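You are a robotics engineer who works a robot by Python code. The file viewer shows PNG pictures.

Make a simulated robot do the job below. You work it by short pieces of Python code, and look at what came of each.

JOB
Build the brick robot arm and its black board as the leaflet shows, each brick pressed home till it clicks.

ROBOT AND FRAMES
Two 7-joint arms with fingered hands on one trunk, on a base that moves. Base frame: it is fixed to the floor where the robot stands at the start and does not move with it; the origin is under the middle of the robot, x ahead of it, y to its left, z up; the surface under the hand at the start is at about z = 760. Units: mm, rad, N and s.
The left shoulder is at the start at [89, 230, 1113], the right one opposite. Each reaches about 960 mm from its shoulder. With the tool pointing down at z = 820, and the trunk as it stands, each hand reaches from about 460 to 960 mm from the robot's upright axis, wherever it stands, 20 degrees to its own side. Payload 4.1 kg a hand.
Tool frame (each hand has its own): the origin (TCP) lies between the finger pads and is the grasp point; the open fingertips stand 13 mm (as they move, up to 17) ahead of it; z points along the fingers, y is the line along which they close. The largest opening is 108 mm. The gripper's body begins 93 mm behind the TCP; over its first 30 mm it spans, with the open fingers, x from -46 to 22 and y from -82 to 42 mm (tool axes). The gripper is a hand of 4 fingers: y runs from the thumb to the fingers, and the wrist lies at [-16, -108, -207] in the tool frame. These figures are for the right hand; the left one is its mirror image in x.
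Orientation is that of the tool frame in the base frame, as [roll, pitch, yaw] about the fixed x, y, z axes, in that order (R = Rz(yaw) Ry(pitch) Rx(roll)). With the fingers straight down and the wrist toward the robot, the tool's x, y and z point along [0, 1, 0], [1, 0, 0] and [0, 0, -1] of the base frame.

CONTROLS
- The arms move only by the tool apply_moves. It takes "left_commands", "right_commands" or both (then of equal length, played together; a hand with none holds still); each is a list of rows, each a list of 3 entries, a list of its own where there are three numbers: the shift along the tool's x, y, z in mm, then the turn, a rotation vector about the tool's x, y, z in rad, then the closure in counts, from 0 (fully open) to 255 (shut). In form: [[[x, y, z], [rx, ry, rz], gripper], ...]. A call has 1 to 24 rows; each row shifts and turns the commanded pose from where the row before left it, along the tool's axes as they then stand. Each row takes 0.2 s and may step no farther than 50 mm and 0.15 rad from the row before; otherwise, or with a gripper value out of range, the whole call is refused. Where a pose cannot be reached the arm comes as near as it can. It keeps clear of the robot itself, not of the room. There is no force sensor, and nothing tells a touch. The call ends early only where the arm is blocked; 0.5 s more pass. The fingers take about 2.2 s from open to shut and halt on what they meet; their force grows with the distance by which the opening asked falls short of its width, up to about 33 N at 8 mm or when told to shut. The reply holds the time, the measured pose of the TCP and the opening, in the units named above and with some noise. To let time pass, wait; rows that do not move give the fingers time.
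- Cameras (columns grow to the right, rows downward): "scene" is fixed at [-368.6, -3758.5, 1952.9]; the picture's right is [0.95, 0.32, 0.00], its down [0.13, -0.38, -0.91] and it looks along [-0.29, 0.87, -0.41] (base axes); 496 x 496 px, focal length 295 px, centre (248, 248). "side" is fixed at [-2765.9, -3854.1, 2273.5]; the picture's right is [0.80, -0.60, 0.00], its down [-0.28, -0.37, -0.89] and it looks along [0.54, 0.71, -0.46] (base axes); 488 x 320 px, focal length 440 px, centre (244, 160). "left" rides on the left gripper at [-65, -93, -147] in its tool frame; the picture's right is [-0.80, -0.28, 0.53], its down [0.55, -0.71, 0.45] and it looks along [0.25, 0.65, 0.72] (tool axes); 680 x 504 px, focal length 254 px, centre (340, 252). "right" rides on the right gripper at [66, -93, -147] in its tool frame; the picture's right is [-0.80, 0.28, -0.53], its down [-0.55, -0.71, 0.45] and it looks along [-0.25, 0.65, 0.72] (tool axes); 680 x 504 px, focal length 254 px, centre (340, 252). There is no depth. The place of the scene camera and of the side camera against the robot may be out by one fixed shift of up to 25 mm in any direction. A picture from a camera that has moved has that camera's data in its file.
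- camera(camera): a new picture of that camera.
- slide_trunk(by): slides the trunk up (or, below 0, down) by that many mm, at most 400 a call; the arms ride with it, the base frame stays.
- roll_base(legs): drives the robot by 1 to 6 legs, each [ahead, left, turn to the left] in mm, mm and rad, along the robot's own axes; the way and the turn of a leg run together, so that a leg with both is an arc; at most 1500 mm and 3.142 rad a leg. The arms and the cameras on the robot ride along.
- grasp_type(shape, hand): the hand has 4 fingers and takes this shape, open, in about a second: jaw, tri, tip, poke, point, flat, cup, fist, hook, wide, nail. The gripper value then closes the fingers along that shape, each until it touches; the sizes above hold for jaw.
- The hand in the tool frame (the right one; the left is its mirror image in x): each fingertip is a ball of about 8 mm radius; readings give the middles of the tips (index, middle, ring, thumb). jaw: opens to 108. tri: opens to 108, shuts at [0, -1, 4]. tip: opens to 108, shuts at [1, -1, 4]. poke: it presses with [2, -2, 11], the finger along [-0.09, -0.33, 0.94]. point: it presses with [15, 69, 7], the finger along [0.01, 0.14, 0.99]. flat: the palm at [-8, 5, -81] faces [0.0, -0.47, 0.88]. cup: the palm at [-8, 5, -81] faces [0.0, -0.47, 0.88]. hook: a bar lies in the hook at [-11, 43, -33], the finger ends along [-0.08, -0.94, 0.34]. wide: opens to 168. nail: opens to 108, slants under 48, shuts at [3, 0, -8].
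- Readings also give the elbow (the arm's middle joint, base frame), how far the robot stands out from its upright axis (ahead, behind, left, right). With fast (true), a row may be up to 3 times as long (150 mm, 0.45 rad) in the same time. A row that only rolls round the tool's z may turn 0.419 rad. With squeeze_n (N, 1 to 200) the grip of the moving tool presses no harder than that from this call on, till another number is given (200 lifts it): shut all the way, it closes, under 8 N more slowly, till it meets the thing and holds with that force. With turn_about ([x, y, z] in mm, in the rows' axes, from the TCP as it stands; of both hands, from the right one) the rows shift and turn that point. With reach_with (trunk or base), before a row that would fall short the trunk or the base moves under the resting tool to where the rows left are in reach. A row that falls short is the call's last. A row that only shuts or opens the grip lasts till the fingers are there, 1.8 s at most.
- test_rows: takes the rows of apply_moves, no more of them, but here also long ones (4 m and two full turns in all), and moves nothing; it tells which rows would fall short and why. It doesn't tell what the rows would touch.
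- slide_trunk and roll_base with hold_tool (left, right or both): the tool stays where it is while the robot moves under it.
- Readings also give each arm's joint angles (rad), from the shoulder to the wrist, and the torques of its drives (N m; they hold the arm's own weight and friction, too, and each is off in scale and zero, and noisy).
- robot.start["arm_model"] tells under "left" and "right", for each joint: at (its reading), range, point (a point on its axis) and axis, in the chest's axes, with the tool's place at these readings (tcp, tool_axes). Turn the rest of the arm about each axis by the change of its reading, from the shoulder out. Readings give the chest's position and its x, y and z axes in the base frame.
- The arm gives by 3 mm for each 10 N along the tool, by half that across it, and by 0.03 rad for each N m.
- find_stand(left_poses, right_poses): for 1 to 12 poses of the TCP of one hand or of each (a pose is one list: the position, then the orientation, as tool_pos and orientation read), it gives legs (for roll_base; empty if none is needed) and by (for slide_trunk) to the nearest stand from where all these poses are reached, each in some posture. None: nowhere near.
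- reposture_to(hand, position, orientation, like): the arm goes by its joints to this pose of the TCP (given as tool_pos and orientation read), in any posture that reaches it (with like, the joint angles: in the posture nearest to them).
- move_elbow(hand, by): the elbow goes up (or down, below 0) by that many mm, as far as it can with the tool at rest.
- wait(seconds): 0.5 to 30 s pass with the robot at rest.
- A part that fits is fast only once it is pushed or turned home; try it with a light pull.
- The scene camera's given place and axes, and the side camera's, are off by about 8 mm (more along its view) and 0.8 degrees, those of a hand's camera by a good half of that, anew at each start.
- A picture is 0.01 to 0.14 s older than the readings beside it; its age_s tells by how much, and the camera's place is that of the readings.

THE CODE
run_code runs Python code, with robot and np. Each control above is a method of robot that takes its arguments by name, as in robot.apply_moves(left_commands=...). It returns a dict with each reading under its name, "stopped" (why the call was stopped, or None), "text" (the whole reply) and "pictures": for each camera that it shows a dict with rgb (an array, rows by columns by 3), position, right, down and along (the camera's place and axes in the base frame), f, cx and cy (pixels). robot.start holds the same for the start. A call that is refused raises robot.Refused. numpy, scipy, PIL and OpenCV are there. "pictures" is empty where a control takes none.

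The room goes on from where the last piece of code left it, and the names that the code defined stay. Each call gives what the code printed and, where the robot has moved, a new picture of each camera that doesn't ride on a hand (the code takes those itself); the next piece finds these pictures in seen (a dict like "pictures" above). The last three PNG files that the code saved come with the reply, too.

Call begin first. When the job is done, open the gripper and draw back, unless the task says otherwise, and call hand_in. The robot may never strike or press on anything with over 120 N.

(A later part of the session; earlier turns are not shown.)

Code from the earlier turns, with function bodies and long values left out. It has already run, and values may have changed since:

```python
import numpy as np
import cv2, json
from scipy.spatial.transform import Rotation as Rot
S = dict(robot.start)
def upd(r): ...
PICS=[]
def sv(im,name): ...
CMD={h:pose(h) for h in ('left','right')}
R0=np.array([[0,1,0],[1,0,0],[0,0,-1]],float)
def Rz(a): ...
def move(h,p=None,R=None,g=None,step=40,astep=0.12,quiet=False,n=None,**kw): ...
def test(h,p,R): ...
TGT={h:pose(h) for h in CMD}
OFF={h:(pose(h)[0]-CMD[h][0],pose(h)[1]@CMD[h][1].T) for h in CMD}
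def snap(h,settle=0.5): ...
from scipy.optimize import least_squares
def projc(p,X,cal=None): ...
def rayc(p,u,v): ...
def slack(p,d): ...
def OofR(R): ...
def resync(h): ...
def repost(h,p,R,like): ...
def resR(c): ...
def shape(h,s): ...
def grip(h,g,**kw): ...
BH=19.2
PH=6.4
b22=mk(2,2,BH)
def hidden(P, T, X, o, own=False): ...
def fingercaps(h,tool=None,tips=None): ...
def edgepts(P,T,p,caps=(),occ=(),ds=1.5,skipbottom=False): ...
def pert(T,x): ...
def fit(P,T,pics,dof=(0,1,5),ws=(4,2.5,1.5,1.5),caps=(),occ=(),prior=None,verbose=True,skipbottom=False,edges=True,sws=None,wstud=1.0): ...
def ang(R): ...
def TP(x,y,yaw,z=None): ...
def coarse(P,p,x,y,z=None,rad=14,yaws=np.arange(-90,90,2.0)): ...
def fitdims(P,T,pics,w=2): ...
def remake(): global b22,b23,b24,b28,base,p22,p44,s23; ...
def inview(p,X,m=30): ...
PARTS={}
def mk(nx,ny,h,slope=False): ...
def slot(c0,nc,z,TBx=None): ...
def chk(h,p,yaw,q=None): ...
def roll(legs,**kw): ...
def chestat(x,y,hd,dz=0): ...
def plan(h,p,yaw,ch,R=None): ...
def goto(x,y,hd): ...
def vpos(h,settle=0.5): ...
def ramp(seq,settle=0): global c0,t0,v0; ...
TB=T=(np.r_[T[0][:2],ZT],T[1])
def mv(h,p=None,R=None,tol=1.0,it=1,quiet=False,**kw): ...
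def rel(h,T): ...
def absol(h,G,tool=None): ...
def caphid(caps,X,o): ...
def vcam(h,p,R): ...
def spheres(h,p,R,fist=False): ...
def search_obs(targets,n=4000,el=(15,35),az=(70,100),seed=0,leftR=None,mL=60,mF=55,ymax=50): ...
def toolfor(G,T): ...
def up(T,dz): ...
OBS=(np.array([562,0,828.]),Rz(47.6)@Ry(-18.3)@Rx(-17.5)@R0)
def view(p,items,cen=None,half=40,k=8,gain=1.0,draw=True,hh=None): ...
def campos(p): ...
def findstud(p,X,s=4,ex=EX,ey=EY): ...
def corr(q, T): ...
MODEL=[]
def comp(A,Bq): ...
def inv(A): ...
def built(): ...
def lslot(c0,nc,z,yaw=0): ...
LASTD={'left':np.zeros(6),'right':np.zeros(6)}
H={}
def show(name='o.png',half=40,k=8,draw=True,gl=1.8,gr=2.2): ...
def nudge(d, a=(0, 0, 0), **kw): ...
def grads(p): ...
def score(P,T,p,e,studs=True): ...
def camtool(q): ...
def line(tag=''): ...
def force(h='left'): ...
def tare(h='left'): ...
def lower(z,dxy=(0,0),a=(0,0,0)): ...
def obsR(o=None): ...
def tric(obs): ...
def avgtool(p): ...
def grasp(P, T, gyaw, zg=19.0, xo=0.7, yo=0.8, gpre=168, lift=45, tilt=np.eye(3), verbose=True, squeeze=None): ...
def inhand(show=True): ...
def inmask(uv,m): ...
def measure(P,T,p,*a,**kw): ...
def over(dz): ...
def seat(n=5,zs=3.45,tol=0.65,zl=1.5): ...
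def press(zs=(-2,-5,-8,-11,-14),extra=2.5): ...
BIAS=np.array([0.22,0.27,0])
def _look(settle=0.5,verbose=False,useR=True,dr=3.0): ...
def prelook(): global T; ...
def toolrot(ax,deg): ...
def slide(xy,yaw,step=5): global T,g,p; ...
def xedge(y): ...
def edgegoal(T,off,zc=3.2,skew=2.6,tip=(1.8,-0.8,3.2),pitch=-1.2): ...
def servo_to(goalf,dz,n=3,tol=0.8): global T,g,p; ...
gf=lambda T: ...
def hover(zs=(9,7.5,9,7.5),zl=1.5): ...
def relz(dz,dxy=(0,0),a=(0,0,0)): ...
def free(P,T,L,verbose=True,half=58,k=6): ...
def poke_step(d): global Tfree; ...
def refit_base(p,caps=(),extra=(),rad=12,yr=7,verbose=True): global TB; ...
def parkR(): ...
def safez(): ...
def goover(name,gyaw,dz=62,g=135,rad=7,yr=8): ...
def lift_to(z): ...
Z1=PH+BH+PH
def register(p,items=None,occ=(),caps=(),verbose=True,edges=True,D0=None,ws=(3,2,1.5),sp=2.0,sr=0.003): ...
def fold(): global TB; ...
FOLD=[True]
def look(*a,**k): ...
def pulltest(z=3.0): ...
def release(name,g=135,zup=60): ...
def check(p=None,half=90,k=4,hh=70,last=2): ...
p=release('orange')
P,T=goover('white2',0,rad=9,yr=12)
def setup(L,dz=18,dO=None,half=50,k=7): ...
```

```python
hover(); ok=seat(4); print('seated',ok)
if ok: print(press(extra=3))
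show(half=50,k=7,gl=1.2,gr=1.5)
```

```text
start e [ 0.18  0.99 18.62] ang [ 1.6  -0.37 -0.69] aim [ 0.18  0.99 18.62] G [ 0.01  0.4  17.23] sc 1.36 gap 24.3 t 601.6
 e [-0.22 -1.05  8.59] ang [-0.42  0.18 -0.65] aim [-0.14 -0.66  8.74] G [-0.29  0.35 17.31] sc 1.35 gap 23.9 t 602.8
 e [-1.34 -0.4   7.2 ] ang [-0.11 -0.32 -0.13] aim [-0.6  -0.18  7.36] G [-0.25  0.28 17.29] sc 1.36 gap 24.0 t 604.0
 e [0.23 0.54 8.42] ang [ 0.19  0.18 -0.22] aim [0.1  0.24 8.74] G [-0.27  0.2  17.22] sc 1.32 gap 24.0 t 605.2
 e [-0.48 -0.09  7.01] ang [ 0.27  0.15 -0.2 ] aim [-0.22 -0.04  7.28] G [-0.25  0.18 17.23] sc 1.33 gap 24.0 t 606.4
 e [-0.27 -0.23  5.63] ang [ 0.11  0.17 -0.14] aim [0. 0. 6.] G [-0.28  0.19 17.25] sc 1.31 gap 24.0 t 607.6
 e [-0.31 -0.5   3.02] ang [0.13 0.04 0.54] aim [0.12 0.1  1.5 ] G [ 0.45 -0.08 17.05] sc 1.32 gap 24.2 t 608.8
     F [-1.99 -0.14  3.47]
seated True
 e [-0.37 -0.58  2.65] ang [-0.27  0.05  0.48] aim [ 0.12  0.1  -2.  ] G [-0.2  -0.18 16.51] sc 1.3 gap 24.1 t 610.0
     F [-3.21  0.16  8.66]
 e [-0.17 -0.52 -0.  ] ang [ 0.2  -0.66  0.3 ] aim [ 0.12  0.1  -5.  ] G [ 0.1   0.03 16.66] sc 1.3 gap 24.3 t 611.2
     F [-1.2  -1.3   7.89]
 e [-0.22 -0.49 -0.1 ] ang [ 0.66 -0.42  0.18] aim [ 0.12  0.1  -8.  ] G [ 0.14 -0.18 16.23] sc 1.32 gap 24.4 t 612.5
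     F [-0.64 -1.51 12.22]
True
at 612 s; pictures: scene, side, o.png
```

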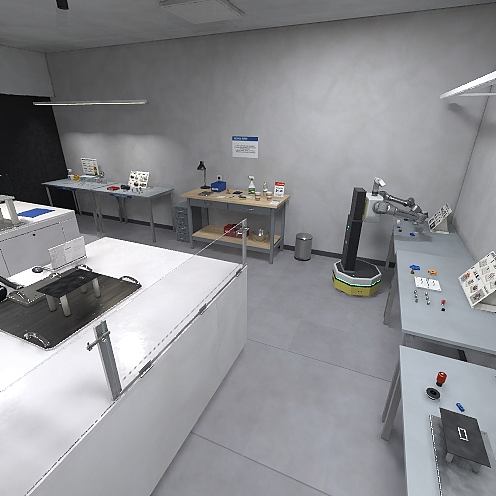

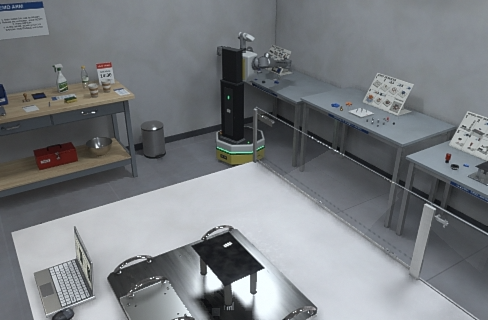

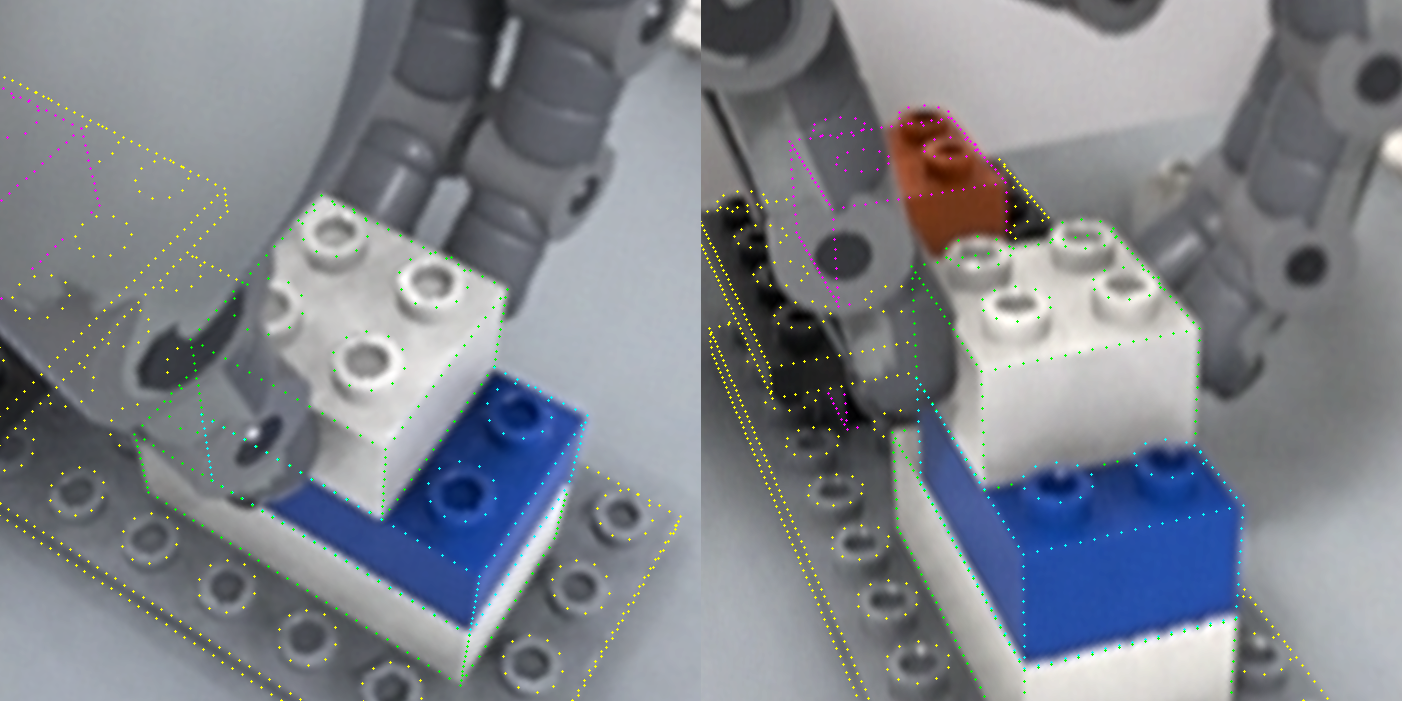

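```python
BIAS=np.array([0.05,0,0])
lower(-11); pulltest(); p=release('white2'); check(p)
parkR(); mv('left',[470,-50,890],Rz(-17)@R0)
goto(-280,-330,10)
PARTS['dark2']=(b22,TP(291,-193,-17))
P,T=goover('dark2',0,rad=9,yr=9); print(S['left_elbow'])
```

```text
e [-0.06 -0.21 -0.09] ang [ 0.68 -0.28  0.08] aim [  0.12   0.1  -11.  ] G [-0.14 -0.06 16.06] sc 1.33 gap 24.3 t 613.7
     F [-0.2   0.72 16.79]
 e [-0.03 -0.2  -0.03] ang [ 0.88 -0.62  0.04] aim [ 0.12  0.1  -2.5 ] G [-0.13  0.15 16.71] sc 1.33 gap 24.1 t 614.9
     F [ 3.85 -0.14  1.94]
 e [-1.25  2.05  1.66] ang [-1.64 -0.53  1.3 ] aim [0.12 0.1  3.  ] G [-0.31  0.64 17.53] sc 0.68 gap 24.0 t 616.1
     F [-0.79  0.29 -0.58]
   plate moved with the part by [-0.69  0.81  3.69] n (379, 12) [0.58, 0.29]
 e [-0.05 -0.17 -0.1 ] ang [ 0.79 -0.37  0.02] aim [ 0.12  0.1  -1.5 ] G [-0.08  0.14 16.89] sc 1.32 gap 24.0 t 617.3
     F [-0.12  0.63  2.51]
plate coarse [  0.75 507.22 206.16  -9.97] studs 29 -> [507.7  206.13 758.94] [ 0.05  0.09 -9.99] n (599, 24) med 0.34
meds 0.26 0.26
orange [ 0.25  0.61 -0.22] [ 0.41 -0.7  -0.36]
white2 [0.1  0.17 0.11] [ 0.51 -0.56  0.02]
right at [ 519.  -453.   940.8] e [-1.  -3.   0.8] [ 0.03 -0.47  0.11] gap 0.4 el [236.6, -803.9, 1141.4] t 626.0
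left at [466.1 -46.8 888.7] e [-3.9  3.2 -1.3] [0.04 0.14 0.22] gap 51.7 el [160.4, 271.3, 1049.0] t 628.9
base [-280.6, -329.0, 0.182] [307.9, -120.3, 890.9] [344.6, -527.6, 940.3] 631.2
left at [ 291.4 -194.2  819.7] e [ 0.4 -1.2 -2.1] [-0.05  0.23  0.11] gap 51.7 el [46.7, 158.5, 987.8] t 633.1
coarse [ 289.2 -191.6  759.8] [  0.   0. -20.] 0.4
fit [ 289.26 -191.04  759.8 ] rpy [  0.     0.   -19.75] n [(96, 3)] med 0.15 sd [0.09 0.07 0.   0.   0.   0.31]
[1.079, 0.777, -1.199, 2.178, 0.688, -1.326, 1.154]
[43.7, 160.6, 988.9]
at 634 s; pictures: scene, side, chk.png, o.png
```

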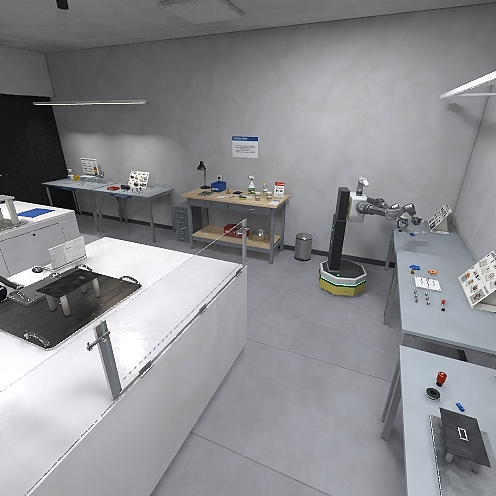

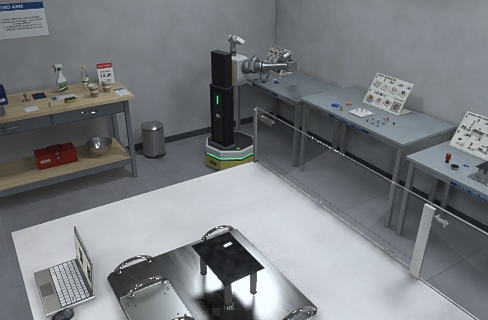

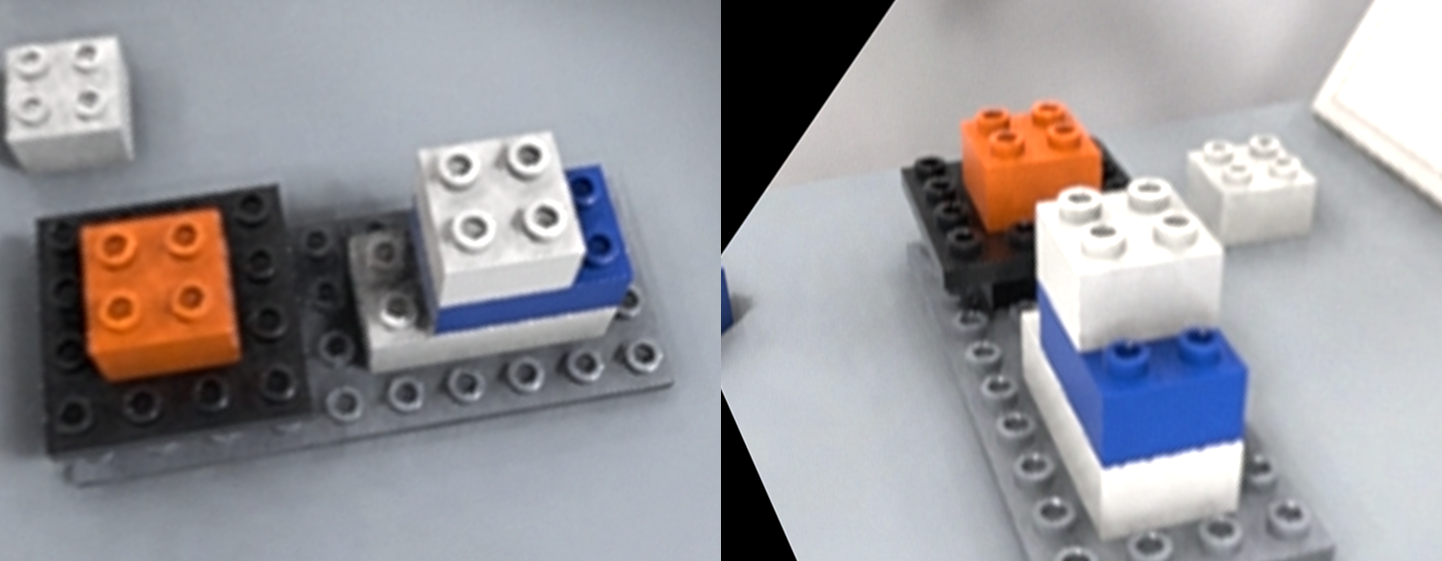

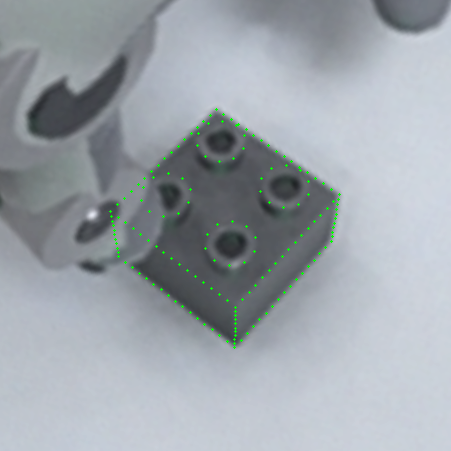

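```python
def toWork():
    mv('left',[320,-90,safez()+20],Rz(-12)@R0,step=30); goto(-110,-278,12)
    mv('left',[TB[0][0]-5,285,safez()+25],Rz(-10)@R0,quiet=True)
    p=snap('left'); refit_base(p,caps=fingercaps('left')+[(comp(camtool(p),H['G'])[0]+[0,0,10],H['P']['b']*1.5)],rad=7,yr=4)
grasp(P,T,0,zg=17); toWork()
Z2=Z1+BH
setup(lslot(1,2,Z2,0),dO=[-8,0,Z2+3])
```

```text
pre-grasp err [0.55 0.45 1.13] [-0.14 -0.1  -0.28]
pre-grasp err [ 0.2  -0.75  0.37] [-0.22 -0.06  0.35]
gap 23.0 [[-9.5, 22.2, 4.0], [9.8, 21.6, 3.7], [27.1, -7.7, -66.1], [1.2, -19.6, 2.7]]
fit [ 290.84 -193.67  804.68] rpy [  0.6    0.21 -18.87] n [(75, 2)] med 0.14 sd [0.38 0.12 0.45 0.43 0.66 0.34]
G [ 1.23  2.07 17.32] [0.62 0.26 0.63] gap 23.2 [[-9.5, 22.2, 4.0], [9.8, 21.6, 3.7], [27.2, -4.0, -70.9], [1.1, -19.4, 2.6]]
left at [320.3 -92.2 910.3] e [ 0.3 -2.2  1.5] [-0.37  0.17 -0.14] gap 23.2 el [7.8, 211.0, 1062.6] t 644.0
base [-108.0, -277.7, 0.202] [484.2, -28.4, 909.8] [519.5, -463.4, 939.5] 646.7
plate coarse [  0.75 508.2  205.63  -9.99] studs 29 -> [507.64 205.79 760.59] [ 0.08  0.08 -9.88] n (573, 26) med 0.35
right at [554.9   3.1 883.5] e [0.9 3.1 1.3] [-0.39 -0.12 -0.16] gap 0.4 el [399.8, -429.3, 1020.4] t 655.1
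left at [514.5 253.2 847.5] e [0.94 0.76 1.18] [-0.1  -0.16  0.03] gap 22.9 el [65.8, 327.6, 1070.0] t 656.0
reg right [-0.43  0.35  0.49] [-0.14 -0.06  0.05] n (593, 19) med 0.26
reg left [ 0.38 -0.43  0.32] [-0.11  0.11  0.12] n (538, 19) med 0.29
fit [515.43 253.86 829.48] rpy [ -0.5    0.34 -10.31] n [(68, 2)] med 0.21 sd [0.33 0.14 0.31 0.44 0.86 0.46]
reg right [-0.37  0.3   0.45] [-0.13 -0.05  0.06] n (575, 19) med 0.27
depth -0.25 [0.43 0.46 0.49 0.54 0.59 0.65 0.72 0.79 0.86 0.91 0.95 0.97 0.96 0.93 0.88 0.8  0.7  0.59 0.5  0.44 0.4  0.37 0.35 0.34 0.33]
fit [515.18 253.76 829.9 ] rpy [ -0.6    0.47 -10.32] n [(68, 2), (72, 3)] med 0.19 sd [0.16 0.12 0.13 0.38 0.41 0.33]
 e [-0.86  0.58 18.94] ang [-0.53  0.47 -0.42] aim None G [ 0.91  1.28 16.79] sc 0.97 gap 22.9 t 658.0
at 658 s; pictures: scene, side, o.png
```

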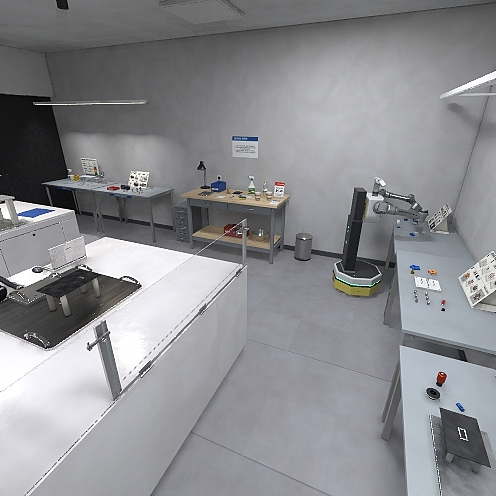

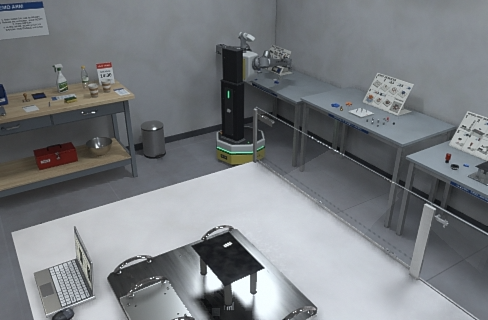

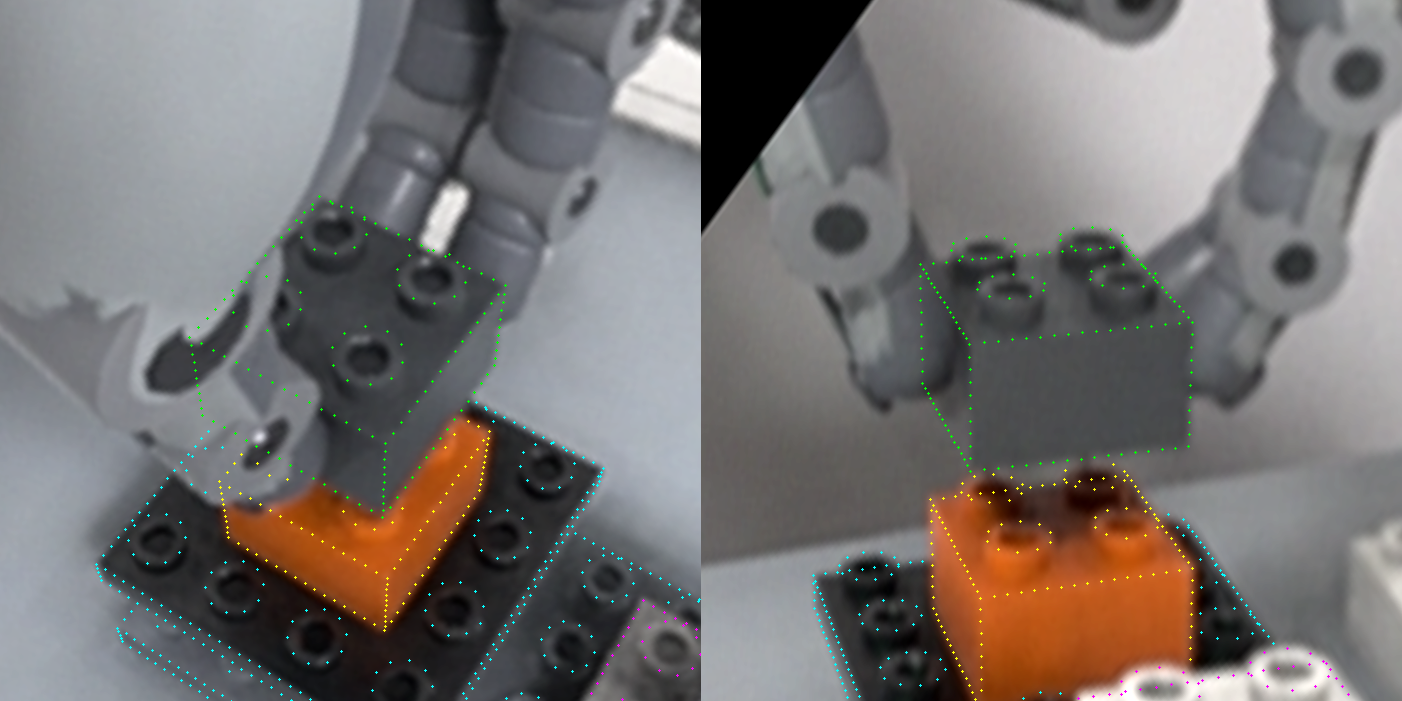

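```python
hover(); ok=seat(4); print('seated',ok)
if ok: print(press(extra=4))
show(half=50,k=7,gl=1.2,gr=1.5)
```

```text
start e [-0.93  0.53 19.01] ang [-0.63  0.59 -0.42] aim [-0.93  0.53 19.01] G [ 0.86  1.21 16.69] sc 0.96 gap 22.9 t 658.5
 e [ 0.19 -0.26  8.64] ang [ 0.22  0.02 -0.26] aim [ 0.12 -0.16  8.77] G [ 1.02  1.38 17.  ] sc 1.0 gap 22.9 t 659.9
 e [ 0.36 -0.41  7.12] ang [-0.13  0.15  0.01] aim [ 0.16 -0.19  7.33] G [ 0.98  1.34 17.13] sc 1.07 gap 22.9 t 661.1
 e [ 0.52 -0.79  9.35] ang [ 0.26 -0.49  0.17] aim [ 0.23 -0.36  9.16] G [ 1.04  1.43 17.14] sc 1.04 gap 22.9 t 663.0
 e [-0.97 -0.56  7.48] ang [-0.1   0.37  0.15] aim [-0.44 -0.25  7.49] G [ 1.04  1.31 17.14] sc 1.04 gap 22.9 t 664.2
 e [ 0.73 -0.67  4.71] ang [ 0.28 -0.16  0.38] aim [0. 0. 6.] G [ 1.1   1.19 17.1 ] sc 1.02 gap 22.9 t 666.2
 e [ 1.09 -0.87  3.73] ang [ 0.18 -0.17 -0.57] aim [-0.33  0.3   1.5 ] G [ 0.89  1.12 16.59] sc 1.06 gap 22.6 t 667.4
     F [-2.5  -0.53  7.3 ]
 e [ 0.4  -0.32  4.34] ang [ 0.29 -0.25  0.29] aim [-1.2  1.   6. ] G [ 1.24  1.08 17.02] sc 1.03 gap 22.6 t 668.8
     F [-2.67  0.06  1.11]
 e [ 0.59 -0.3   3.59] ang [-0.27  0.31  0.39] aim [-1.4   1.16  1.5 ] G [ 1.03  0.92 16.47] sc 1.1 gap 22.9 t 670.0
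     F [-2.45 -0.72  6.19]
 e [0.85 0.31 4.01] ang [ 0.34 -0.5   0.03] aim [-1.88  1.4   6.  ] G [ 1.37  1.24 17.26] sc 1.05 gap 22.9 t 671.2
     F [-1.36  0.19  0.19]
 e [0.14 0.25 2.6 ] ang [ 0.6  -0.42 -0.64] aim [-2.3   1.25  1.5 ] G [ 1.36  1.07 16.7 ] sc 1.09 gap 23.2 t 672.4
     F [-1.63  0.27  5.36]
seated True
 e [0.02 0.26 1.55] ang [ 1.45 -0.56 -0.29] aim [-2.3   1.25 -2.  ] G [ 1.52  0.47 16.26] sc 1.05 gap 23.7 t 673.6
     F [-2.23  0.08  9.68]
 e [0.07 0.08 0.2 ] ang [ 0.61 -0.78 -0.32] aim [-2.3   1.25 -5.  ] G [ 1.32  0.68 15.42] sc 1.05 gap 23.7 t 674.8
     F [ 0.63  1.3  11.07]
 e [ 0.12  0.13 -0.11] ang [-0.08 -0.59 -0.44] aim [-2.3   1.25 -9.  ] G [ 0.51  0.64 15.22] sc 1.09 gap 24.1 t 676.0
     F [ 0.39  0.46 15.69]
True
at 676 s; pictures: scene, side, o.png
```

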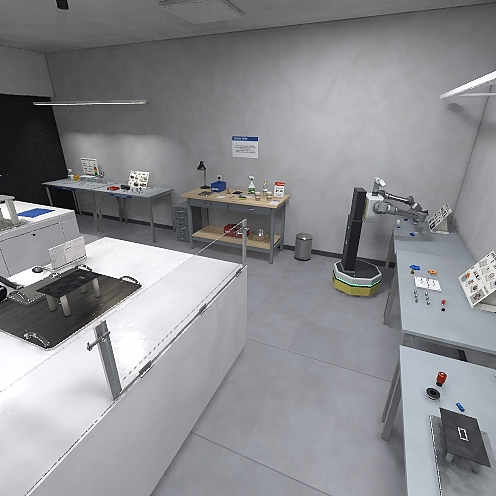

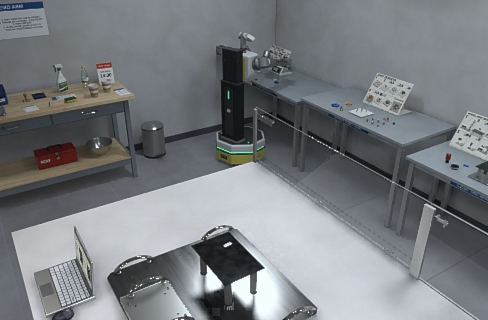

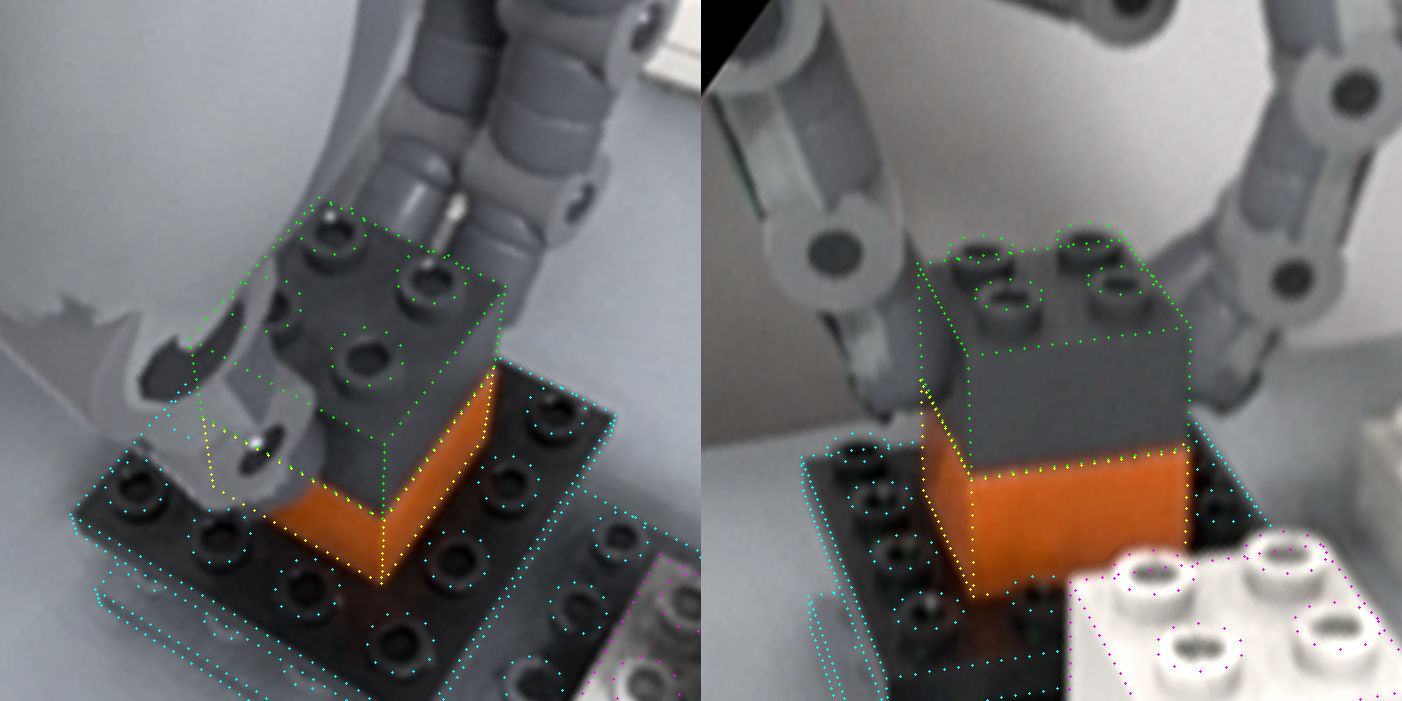

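```python
lower(-4); p=release('dark2'); check(p)
parkR()
r=test('left',[600,264,900],Rz(78)@R0)
mv('left',[560,240,910],Rz(40)@R0); mv('left',[600,264,900],Rz(78)@R0)
P,T=goover('white1',90,rad=7,yr=6); print(S['left_elbow'])
sv(cv2.resize(PICS[-1]['rgb'],None,fx=1.5,fy=1.5,interpolation=cv2.INTER_CUBIC),'left.png')
```

```text
e [0.04 0.02 0.17] ang [-0.35 -0.4  -0.55] aim [-2.3   1.25 -4.  ] G [ 0.31  0.59 15.44] sc 1.03 gap 23.6 t 677.2
     F [-0.64  0.51  8.36]
 e [ 0.12  0.22 -0.11] ang [-0.06 -0.19 -0.36] aim [-2.3   1.25 -1.5 ] G [ 0.43  0.7  15.98] sc 0.99 gap 23.5 t 678.5
     F [0.12 0.74 2.97]
plate coarse [  0.77 502.85 205.43 -11.52] studs 26 -> [503.11 205.39 759.39] [ -0.03   0.11 -11.7 ] n (572, 25) med 0.32
meds 0.24 0.26
white2 [0.15 0.31 0.17] [ 0.85 -0.86  0.17]
dark2 [-0.07  0.34 -0.18] [ 0.79 -0.02 -0.41]
right at [ 522.4 -452.1  938.3] e [ 2.4 -2.1 -1.7] [ 0.11 -0.11  0.05] gap 0.4 el [245.5, -804.5, 1132.1] t 686.5
every row is in reach
left fingertips at the last pose, as now bent (base frame): [[617.0, 294.0, 895.0], [598.0, 299.0, 895.0], [573.0, 263.0, 959.0], [591.0, 231.0, 896.0]]
left at [563.6 238.9 908.7] e [ 3.6 -1.1 -1.3] [ 0.27  0.03 -0.05] gap 51.5 el [141.7, 287.2, 1075.1] t 689.3
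left at [597.5 262.7 900.5] e [-2.5 -1.3  0.5] [-0.06  0.42  0.22] gap 51.5 el [223.4, 217.5, 1063.6] t 691.0
left at [596.6 265.7 822. ] e [-1.68  2.26  0.2 ] [ 0.15 -0.03 -0.12] gap 51.5 el [218.2, 217.6, 1024.5] t 692.8
coarse [599.68 265.24 759.8 ] [  0.     0.   -12.12] 0.68
fit [599.94 265.31 759.8 ] rpy [  0.     0.   -11.63] n [(120, 4)] med 0.18 sd [0.06 0.08 0.   0.   0.   0.26]
[1.169, 0.801, -1.126, 1.208, 0.763, -1.616, 1.777]
[215.2, 216.0, 1027.9]
at 693 s; pictures: scene, side, chk.png, o.png, left.png
```

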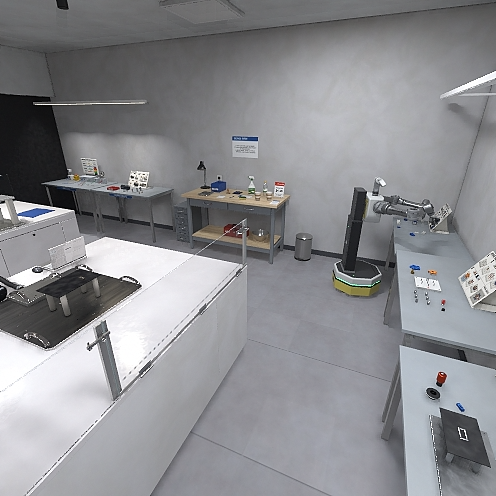

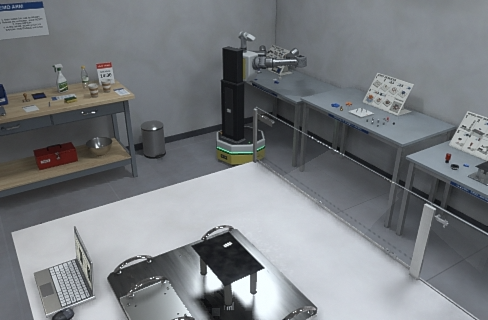

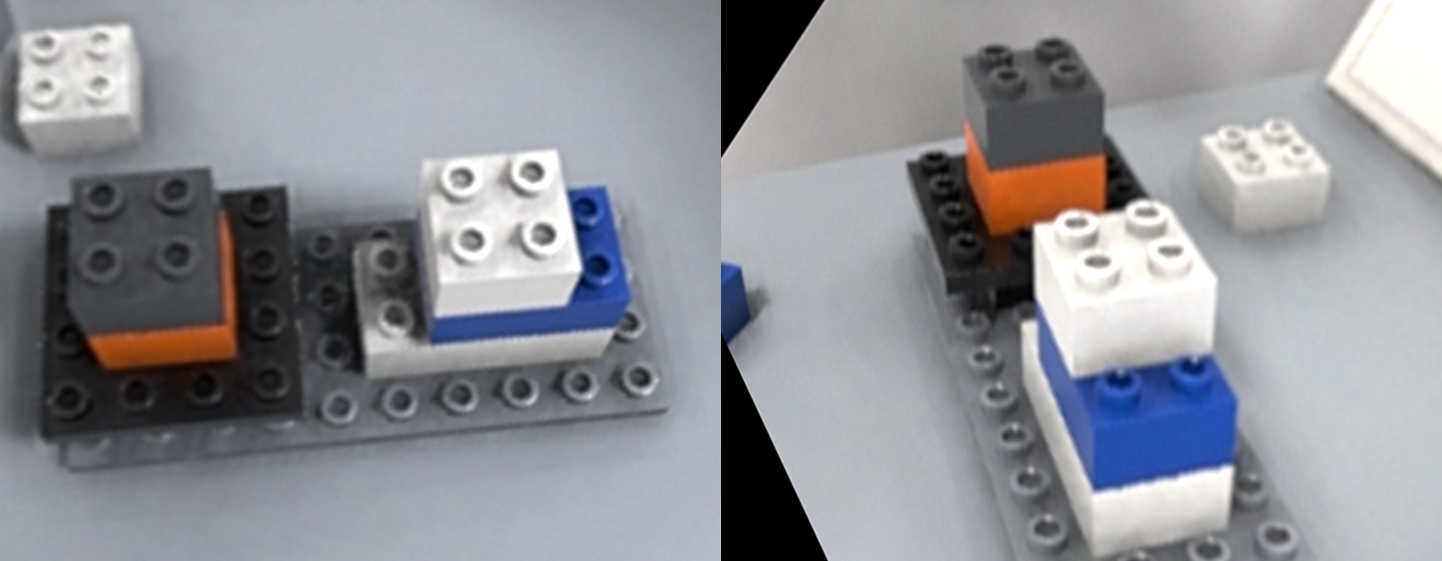

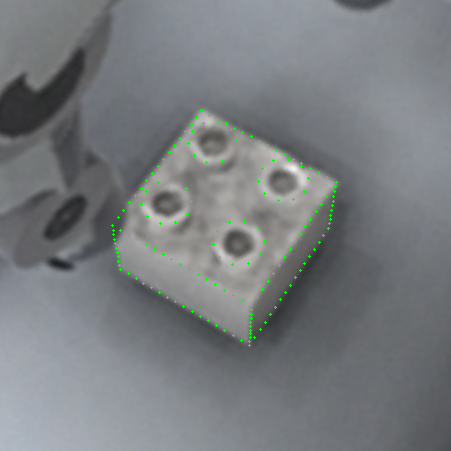

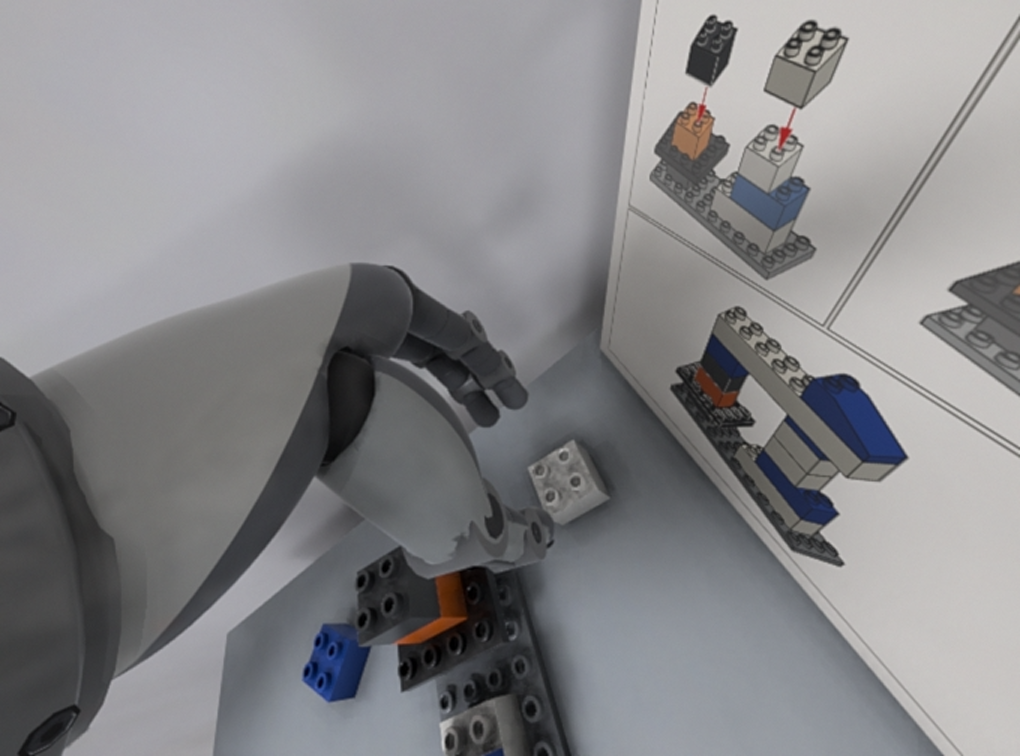

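```python
grasp(P,T,90,zg=17); lift_to(safez()+25)
mv('left',[560,230,safez()+25],Rz(40)@R0,step=25)
Z3=PH+3*BH
setup(lslot(6,2,Z3,-90),dO=[-5,0,45])
```

```text
pre-grasp err [0.22 0.88 1.8 ] [-0.15 -0.23  0.35]
pre-grasp err [ 0.09  0.07 -0.34] [0.12 0.09 0.09]
gap 21.5 [[-8.8, 19.9, 5.5], [7.9, 21.2, 4.2], [27.5, -7.6, -66.0], [0.6, -20.9, 2.7]]
fit [599.19 264.32 806.42] rpy [ -0.03   0.29 -13.98] n [(75, 2)] med 0.12 sd [0.13 0.38 0.48 0.57 0.37 0.32]
G [ 0.06  0.22 16.53] [ -0.13   0.25 -92.43] gap 21.4 [[-8.8, 19.9, 5.5], [7.9, 21.2, 4.2], [26.9, -5.6, -70.8], [0.6, -20.9, 2.7]]
left at [561.9 230.3 920.9] e [1.9 0.3 0.7] [ 0.14 -0.08 -0.11] gap 21.4 el [146.2, 284.9, 1079.0] t 705.7
right at [556.1   1.4 874.9] e [-0.9  1.4  1.9] [-0.14  0.11 -0.1 ] gap 0.4 el [401.5, -431.2, 1022.3] t 711.7
left at [496.5 172.9 853.5] e [ 0.12 -1.21 -4.83] [-0.31  0.08 -0.17] gap 21.1 el [66.2, 324.8, 1059.0] t 713.3
reg right [-0.76 -1.73 -1.69] [ 0.19 -0.2   0.19] n (509, 15) med 0.28
reg left [-1.1  -2.78 -1.44] [ 0.43 -0.39  0.15] n (403, 13) med 0.24
fit [496.08 171.09 837.86] rpy [  -0.     -0.29 -101.17] n [(76, 2)] med 0.24 sd [0.29 0.13 0.29 0.47 0.62 0.32]
reg right [-0.99 -1.69 -1.64] [ 0.17 -0.25  0.18] n (503, 15) med 0.25
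depth 1.5 [0.62 0.66 0.71 0.76 0.82 0.85 0.87 0.89 0.9  0.9  0.89 0.9  0.97 1.05 1.13 1.21 1.28 1.33 1.35 1.33 1.29 1.23 1.14 1.04 0.94]
fit [496.56 171.33 836.97] rpy [  -0.07   -0.06 -101.13] n [(76, 1), (89, 3)] med 0.34 sd [0.13 0.1  0.14 0.43 0.31 0.25]
 e [ 0.46 -2.66 13.13] ang [-0.1   0.05  0.57] aim None G [ 0.75  0.6  17.4 ] sc 1.35 gap 21.1 t 715.4
at 715 s; pictures: scene, side, o.png
```

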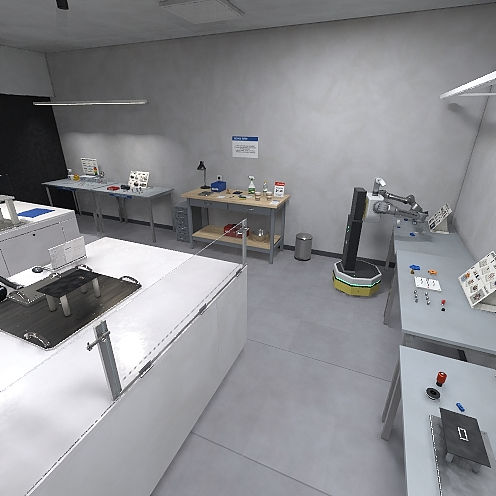

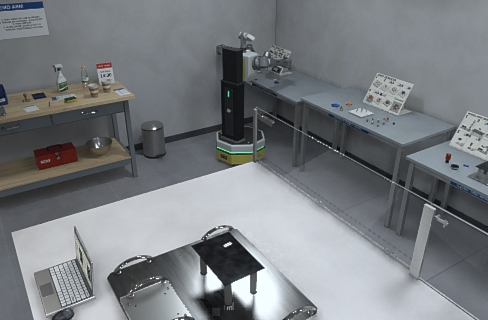

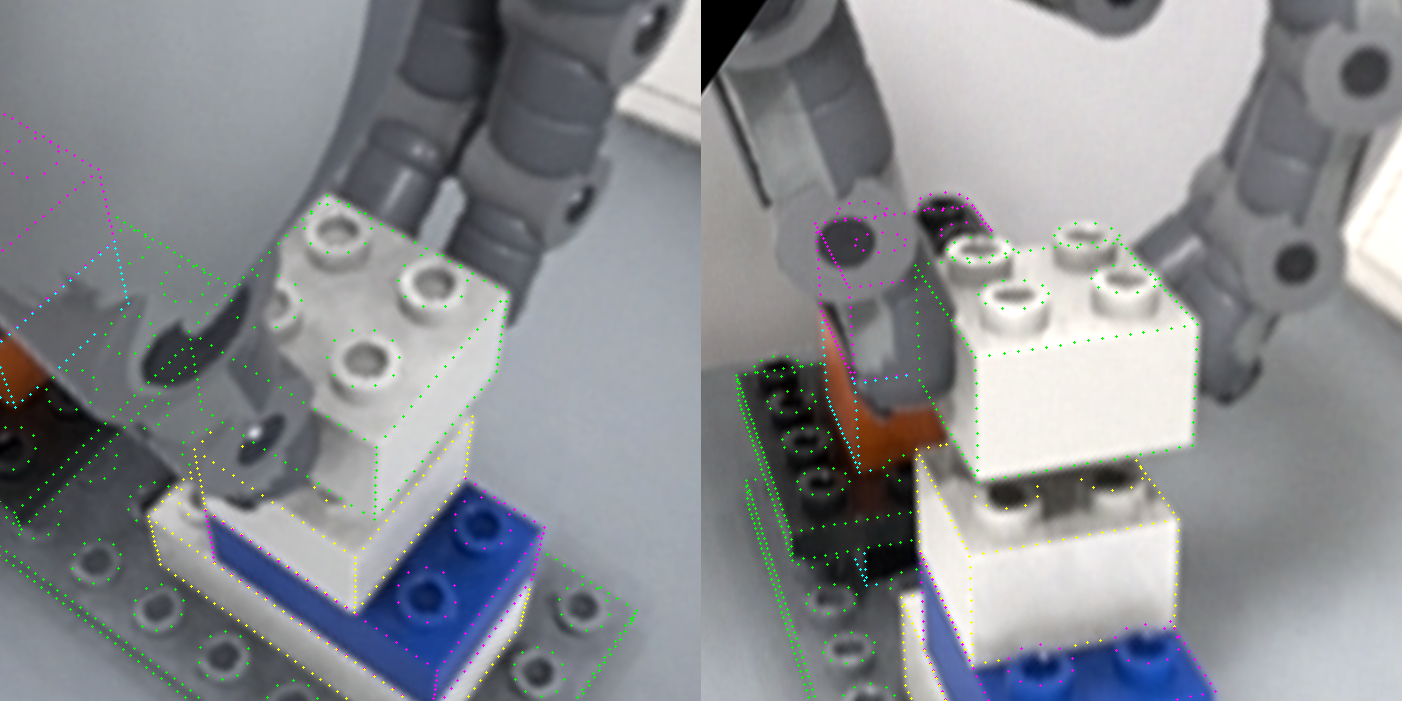

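```python
hover(); ok=seat(4); print('seated',ok)
if ok: print(press(extra=4))
show(half=50,k=7,gl=1.1,gr=1.3)
```

```text
start e [ 0.43 -2.68 13.19] ang [-0.07  0.06  0.63] aim [ 0.43 -2.68 13.19] G [ 0.74  0.57 17.31] sc 1.34 gap 21.1 t 715.9
 e [ 0.33 -0.22  8.63] ang [-0.2   0.24  0.09] aim [ 0.21 -0.14  8.77] G [ 0.51  0.37 17.  ] sc 1.36 gap 21.4 t 717.1
 e [0.29 0.72 8.4 ] ang [ 0.15 -0.04  0.08] aim [0.13 0.33 7.9 ] G [ 0.56  0.37 17.01] sc 1.37 gap 21.4 t 718.3
 e [-0.17  1.57 10.15] ang [0.46 0.2  0.38] aim [-0.08  0.71  9.52] G [ 0.69  0.18 17.  ] sc 1.35 gap 21.6 t 719.5
 e [-0.42  0.44  8.26] ang [-0.21 -0.29  0.36] aim [-0.19  0.2   7.84] G [ 0.69  0.19 16.88] sc 1.38 gap 21.6 t 720.7
 e [0.02 0.01 6.52] ang [-0.02 -0.09 -0.05] aim [0. 0. 6.] G [ 0.72  0.13 16.87] sc 1.35 gap 21.6 t 722.1
 e [-0.19  0.2   3.22] ang [ 0.59 -0.37 -0.27] aim [-0.01 -0.    1.5 ] G [ 1.27  0.68 17.53] sc 1.3 gap 21.7 t 723.3
     F [-0.14  0.46  1.48]
seated True
 e [-0.13  0.18  3.23] ang [ 0.74 -1.22 -0.32] aim [-0.01 -0.   -2.  ] G [ 1.23  0.65 17.02] sc 1.32 gap 21.8 t 724.5
     F [-1.43  1.33  7.55]
 e [-0.05  0.16  3.21] ang [ 0.37 -1.29 -1.12] aim [-0.01 -0.   -5.  ] G [ 0.7   0.32 16.33] sc 1.35 gap 21.7 t 725.7
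     F [-1.38 -0.24 12.9 ]
 e [-0.12  0.03  3.28] ang [ 0.48 -1.07 -1.14] aim [-0.01 -0.   -8.  ] G [ 0.69 -0.02 16.03] sc 1.36 gap 22.2 t 726.9
     F [-2.97  0.76 17.14]
 e [-0.16  0.15  3.39] ang [ 0.95 -1.13 -0.82] aim [ -0.01  -0.   -11.  ] G [ 1.05  0.05 15.82] sc 1.32 gap 22.2 t 728.1
     F [-2.23 -0.35 21.59]
 e [-0.05  0.3   3.28] ang [ 1.17 -1.1  -0.77] aim [ -0.01  -0.   -14.  ] G [ 1.15 -0.07 15.54] sc 1.29 gap 22.3 t 729.3
     F [-5.36 -0.33 26.16]
False
at 729 s; pictures: scene, side, o.png
```

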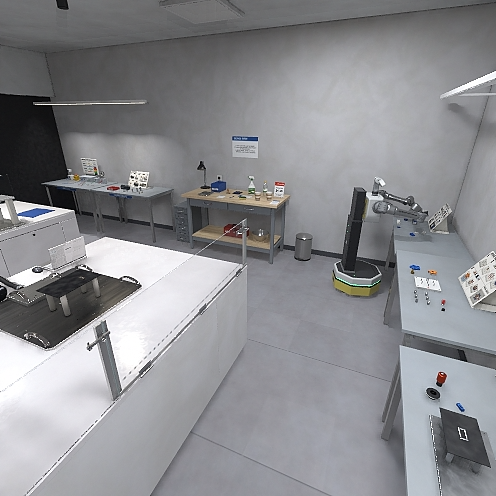

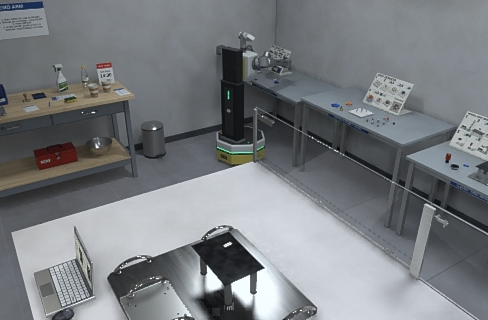

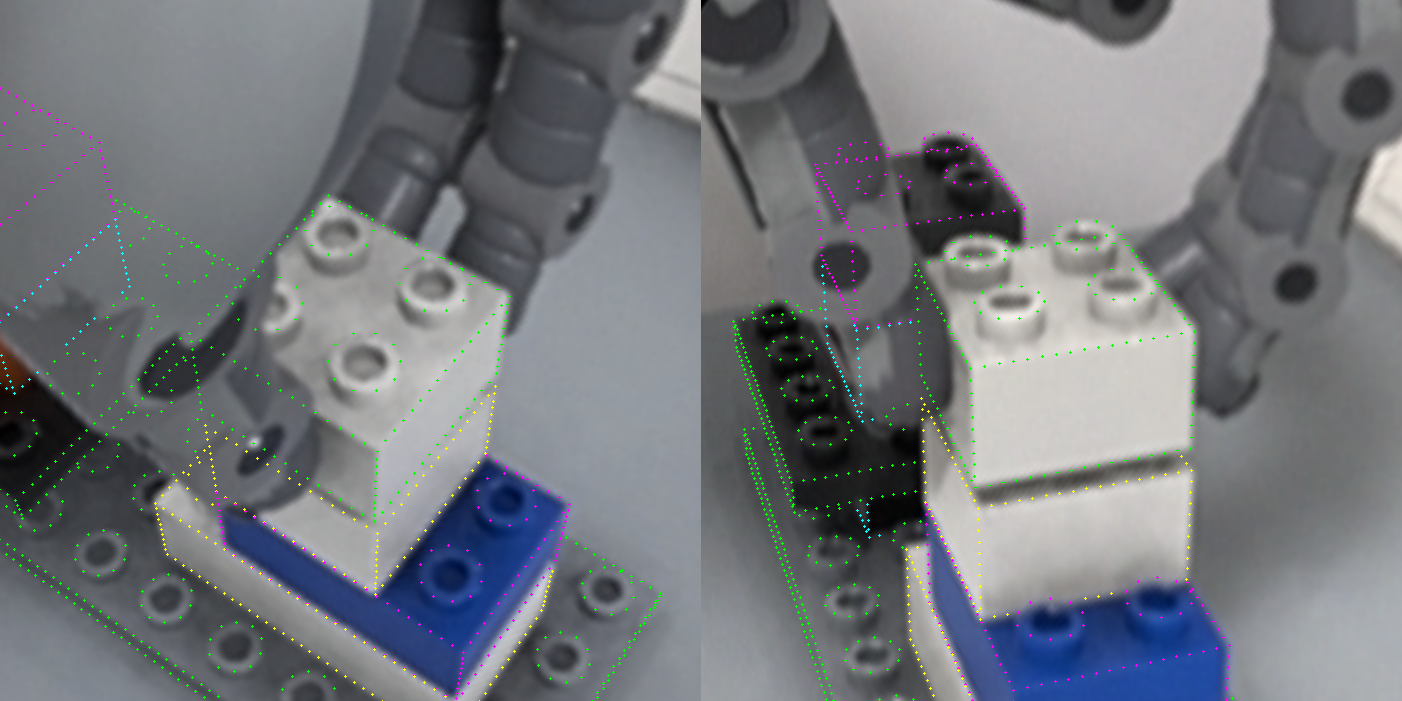

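```python
lower(-4); lower(6.5,[0,-0.4],[-0.3,0.5,0.6]); tare()
def trypress(n=4,tgt=(0,-0.15)):
    tgt=np.array(tgt)
    for i in range(n):
        e,ea=H['e'],H['ea']
        if H['aim'][2]>5: lower(1.5,-0.5*(e[:2]-tgt),[0,0,-0.4*ea[2]])
        if H['e'][2]<3.6:
            lower(-2.5)
            if H['e'][2]<3.1:
                return press(zs=(-5.5,-8.5,-11.5,-14),extra=3)
        e,ea=H['e'],H['ea']; lower(6.5,-0.7*(e[:2]-tgt),[0,0,-0.5*ea[2]])
    return False
print(trypress(3)); show(half=50,k=7,gl=1.1,gr=1.3)
```

```text
e [0.61 0.61 1.83] ang [ 0.63 -0.03 -1.11] aim [-0.01 -0.   -4.  ] G [ 0.87  0.22 16.7 ] sc 1.31 gap 21.8 t 730.6
     F [0.52 1.08 6.14]
 e [0.05 0.13 2.36] ang [ 0.71 -0.52 -0.57] aim [-0.01 -0.4   6.5 ] G [ 0.3  -0.4  16.29] sc 1.15 gap 21.7 t 732.0
     F [-0.48  0.02 -0.21]
 e [0.47 0.45 2.  ] ang [ 0.92 -0.07 -1.02] aim [-0.04 -0.54  1.5 ] G [ 0.73 -0.09 16.72] sc 1.31 gap 21.7 t 734.1
     F [ 0.47  0.22 -0.78]
 e [0.53 0.57 1.84] ang [ 0.68  0.23 -1.02] aim [-0.04 -0.54 -2.5 ] G [ 0.98  0.03 16.77] sc 1.35 gap 21.7 t 735.3
     F [0.39 0.47 2.02]
 e [0.51 0.63 1.91] ang [ 0.89  0.28 -1.07] aim [-0.04 -0.54 -5.5 ] G [ 0.94  0.01 16.48] sc 1.32 gap 21.7 t 736.3
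     F [-0.62 -0.54  7.07]
 e [ 0.8   0.21 -0.71] ang [-1.22 -0.33 -1.37] aim [-0.04 -0.54 -8.5 ] G [ 0.52  0.23 16.58] sc 1.1 gap 21.7 t 737.5
     F [0.31 1.18 8.94]
 e [ 0.52  0.04 -0.47] ang [-1.49 -0.53 -1.33] aim [ -0.04  -0.54 -11.5 ] G [ 0.23 -0.13 15.86] sc 1.1 gap 21.8 t 738.4
     F [-2.1  -0.76 14.07]
True
at 738 s; pictures: scene, side, o.png
```

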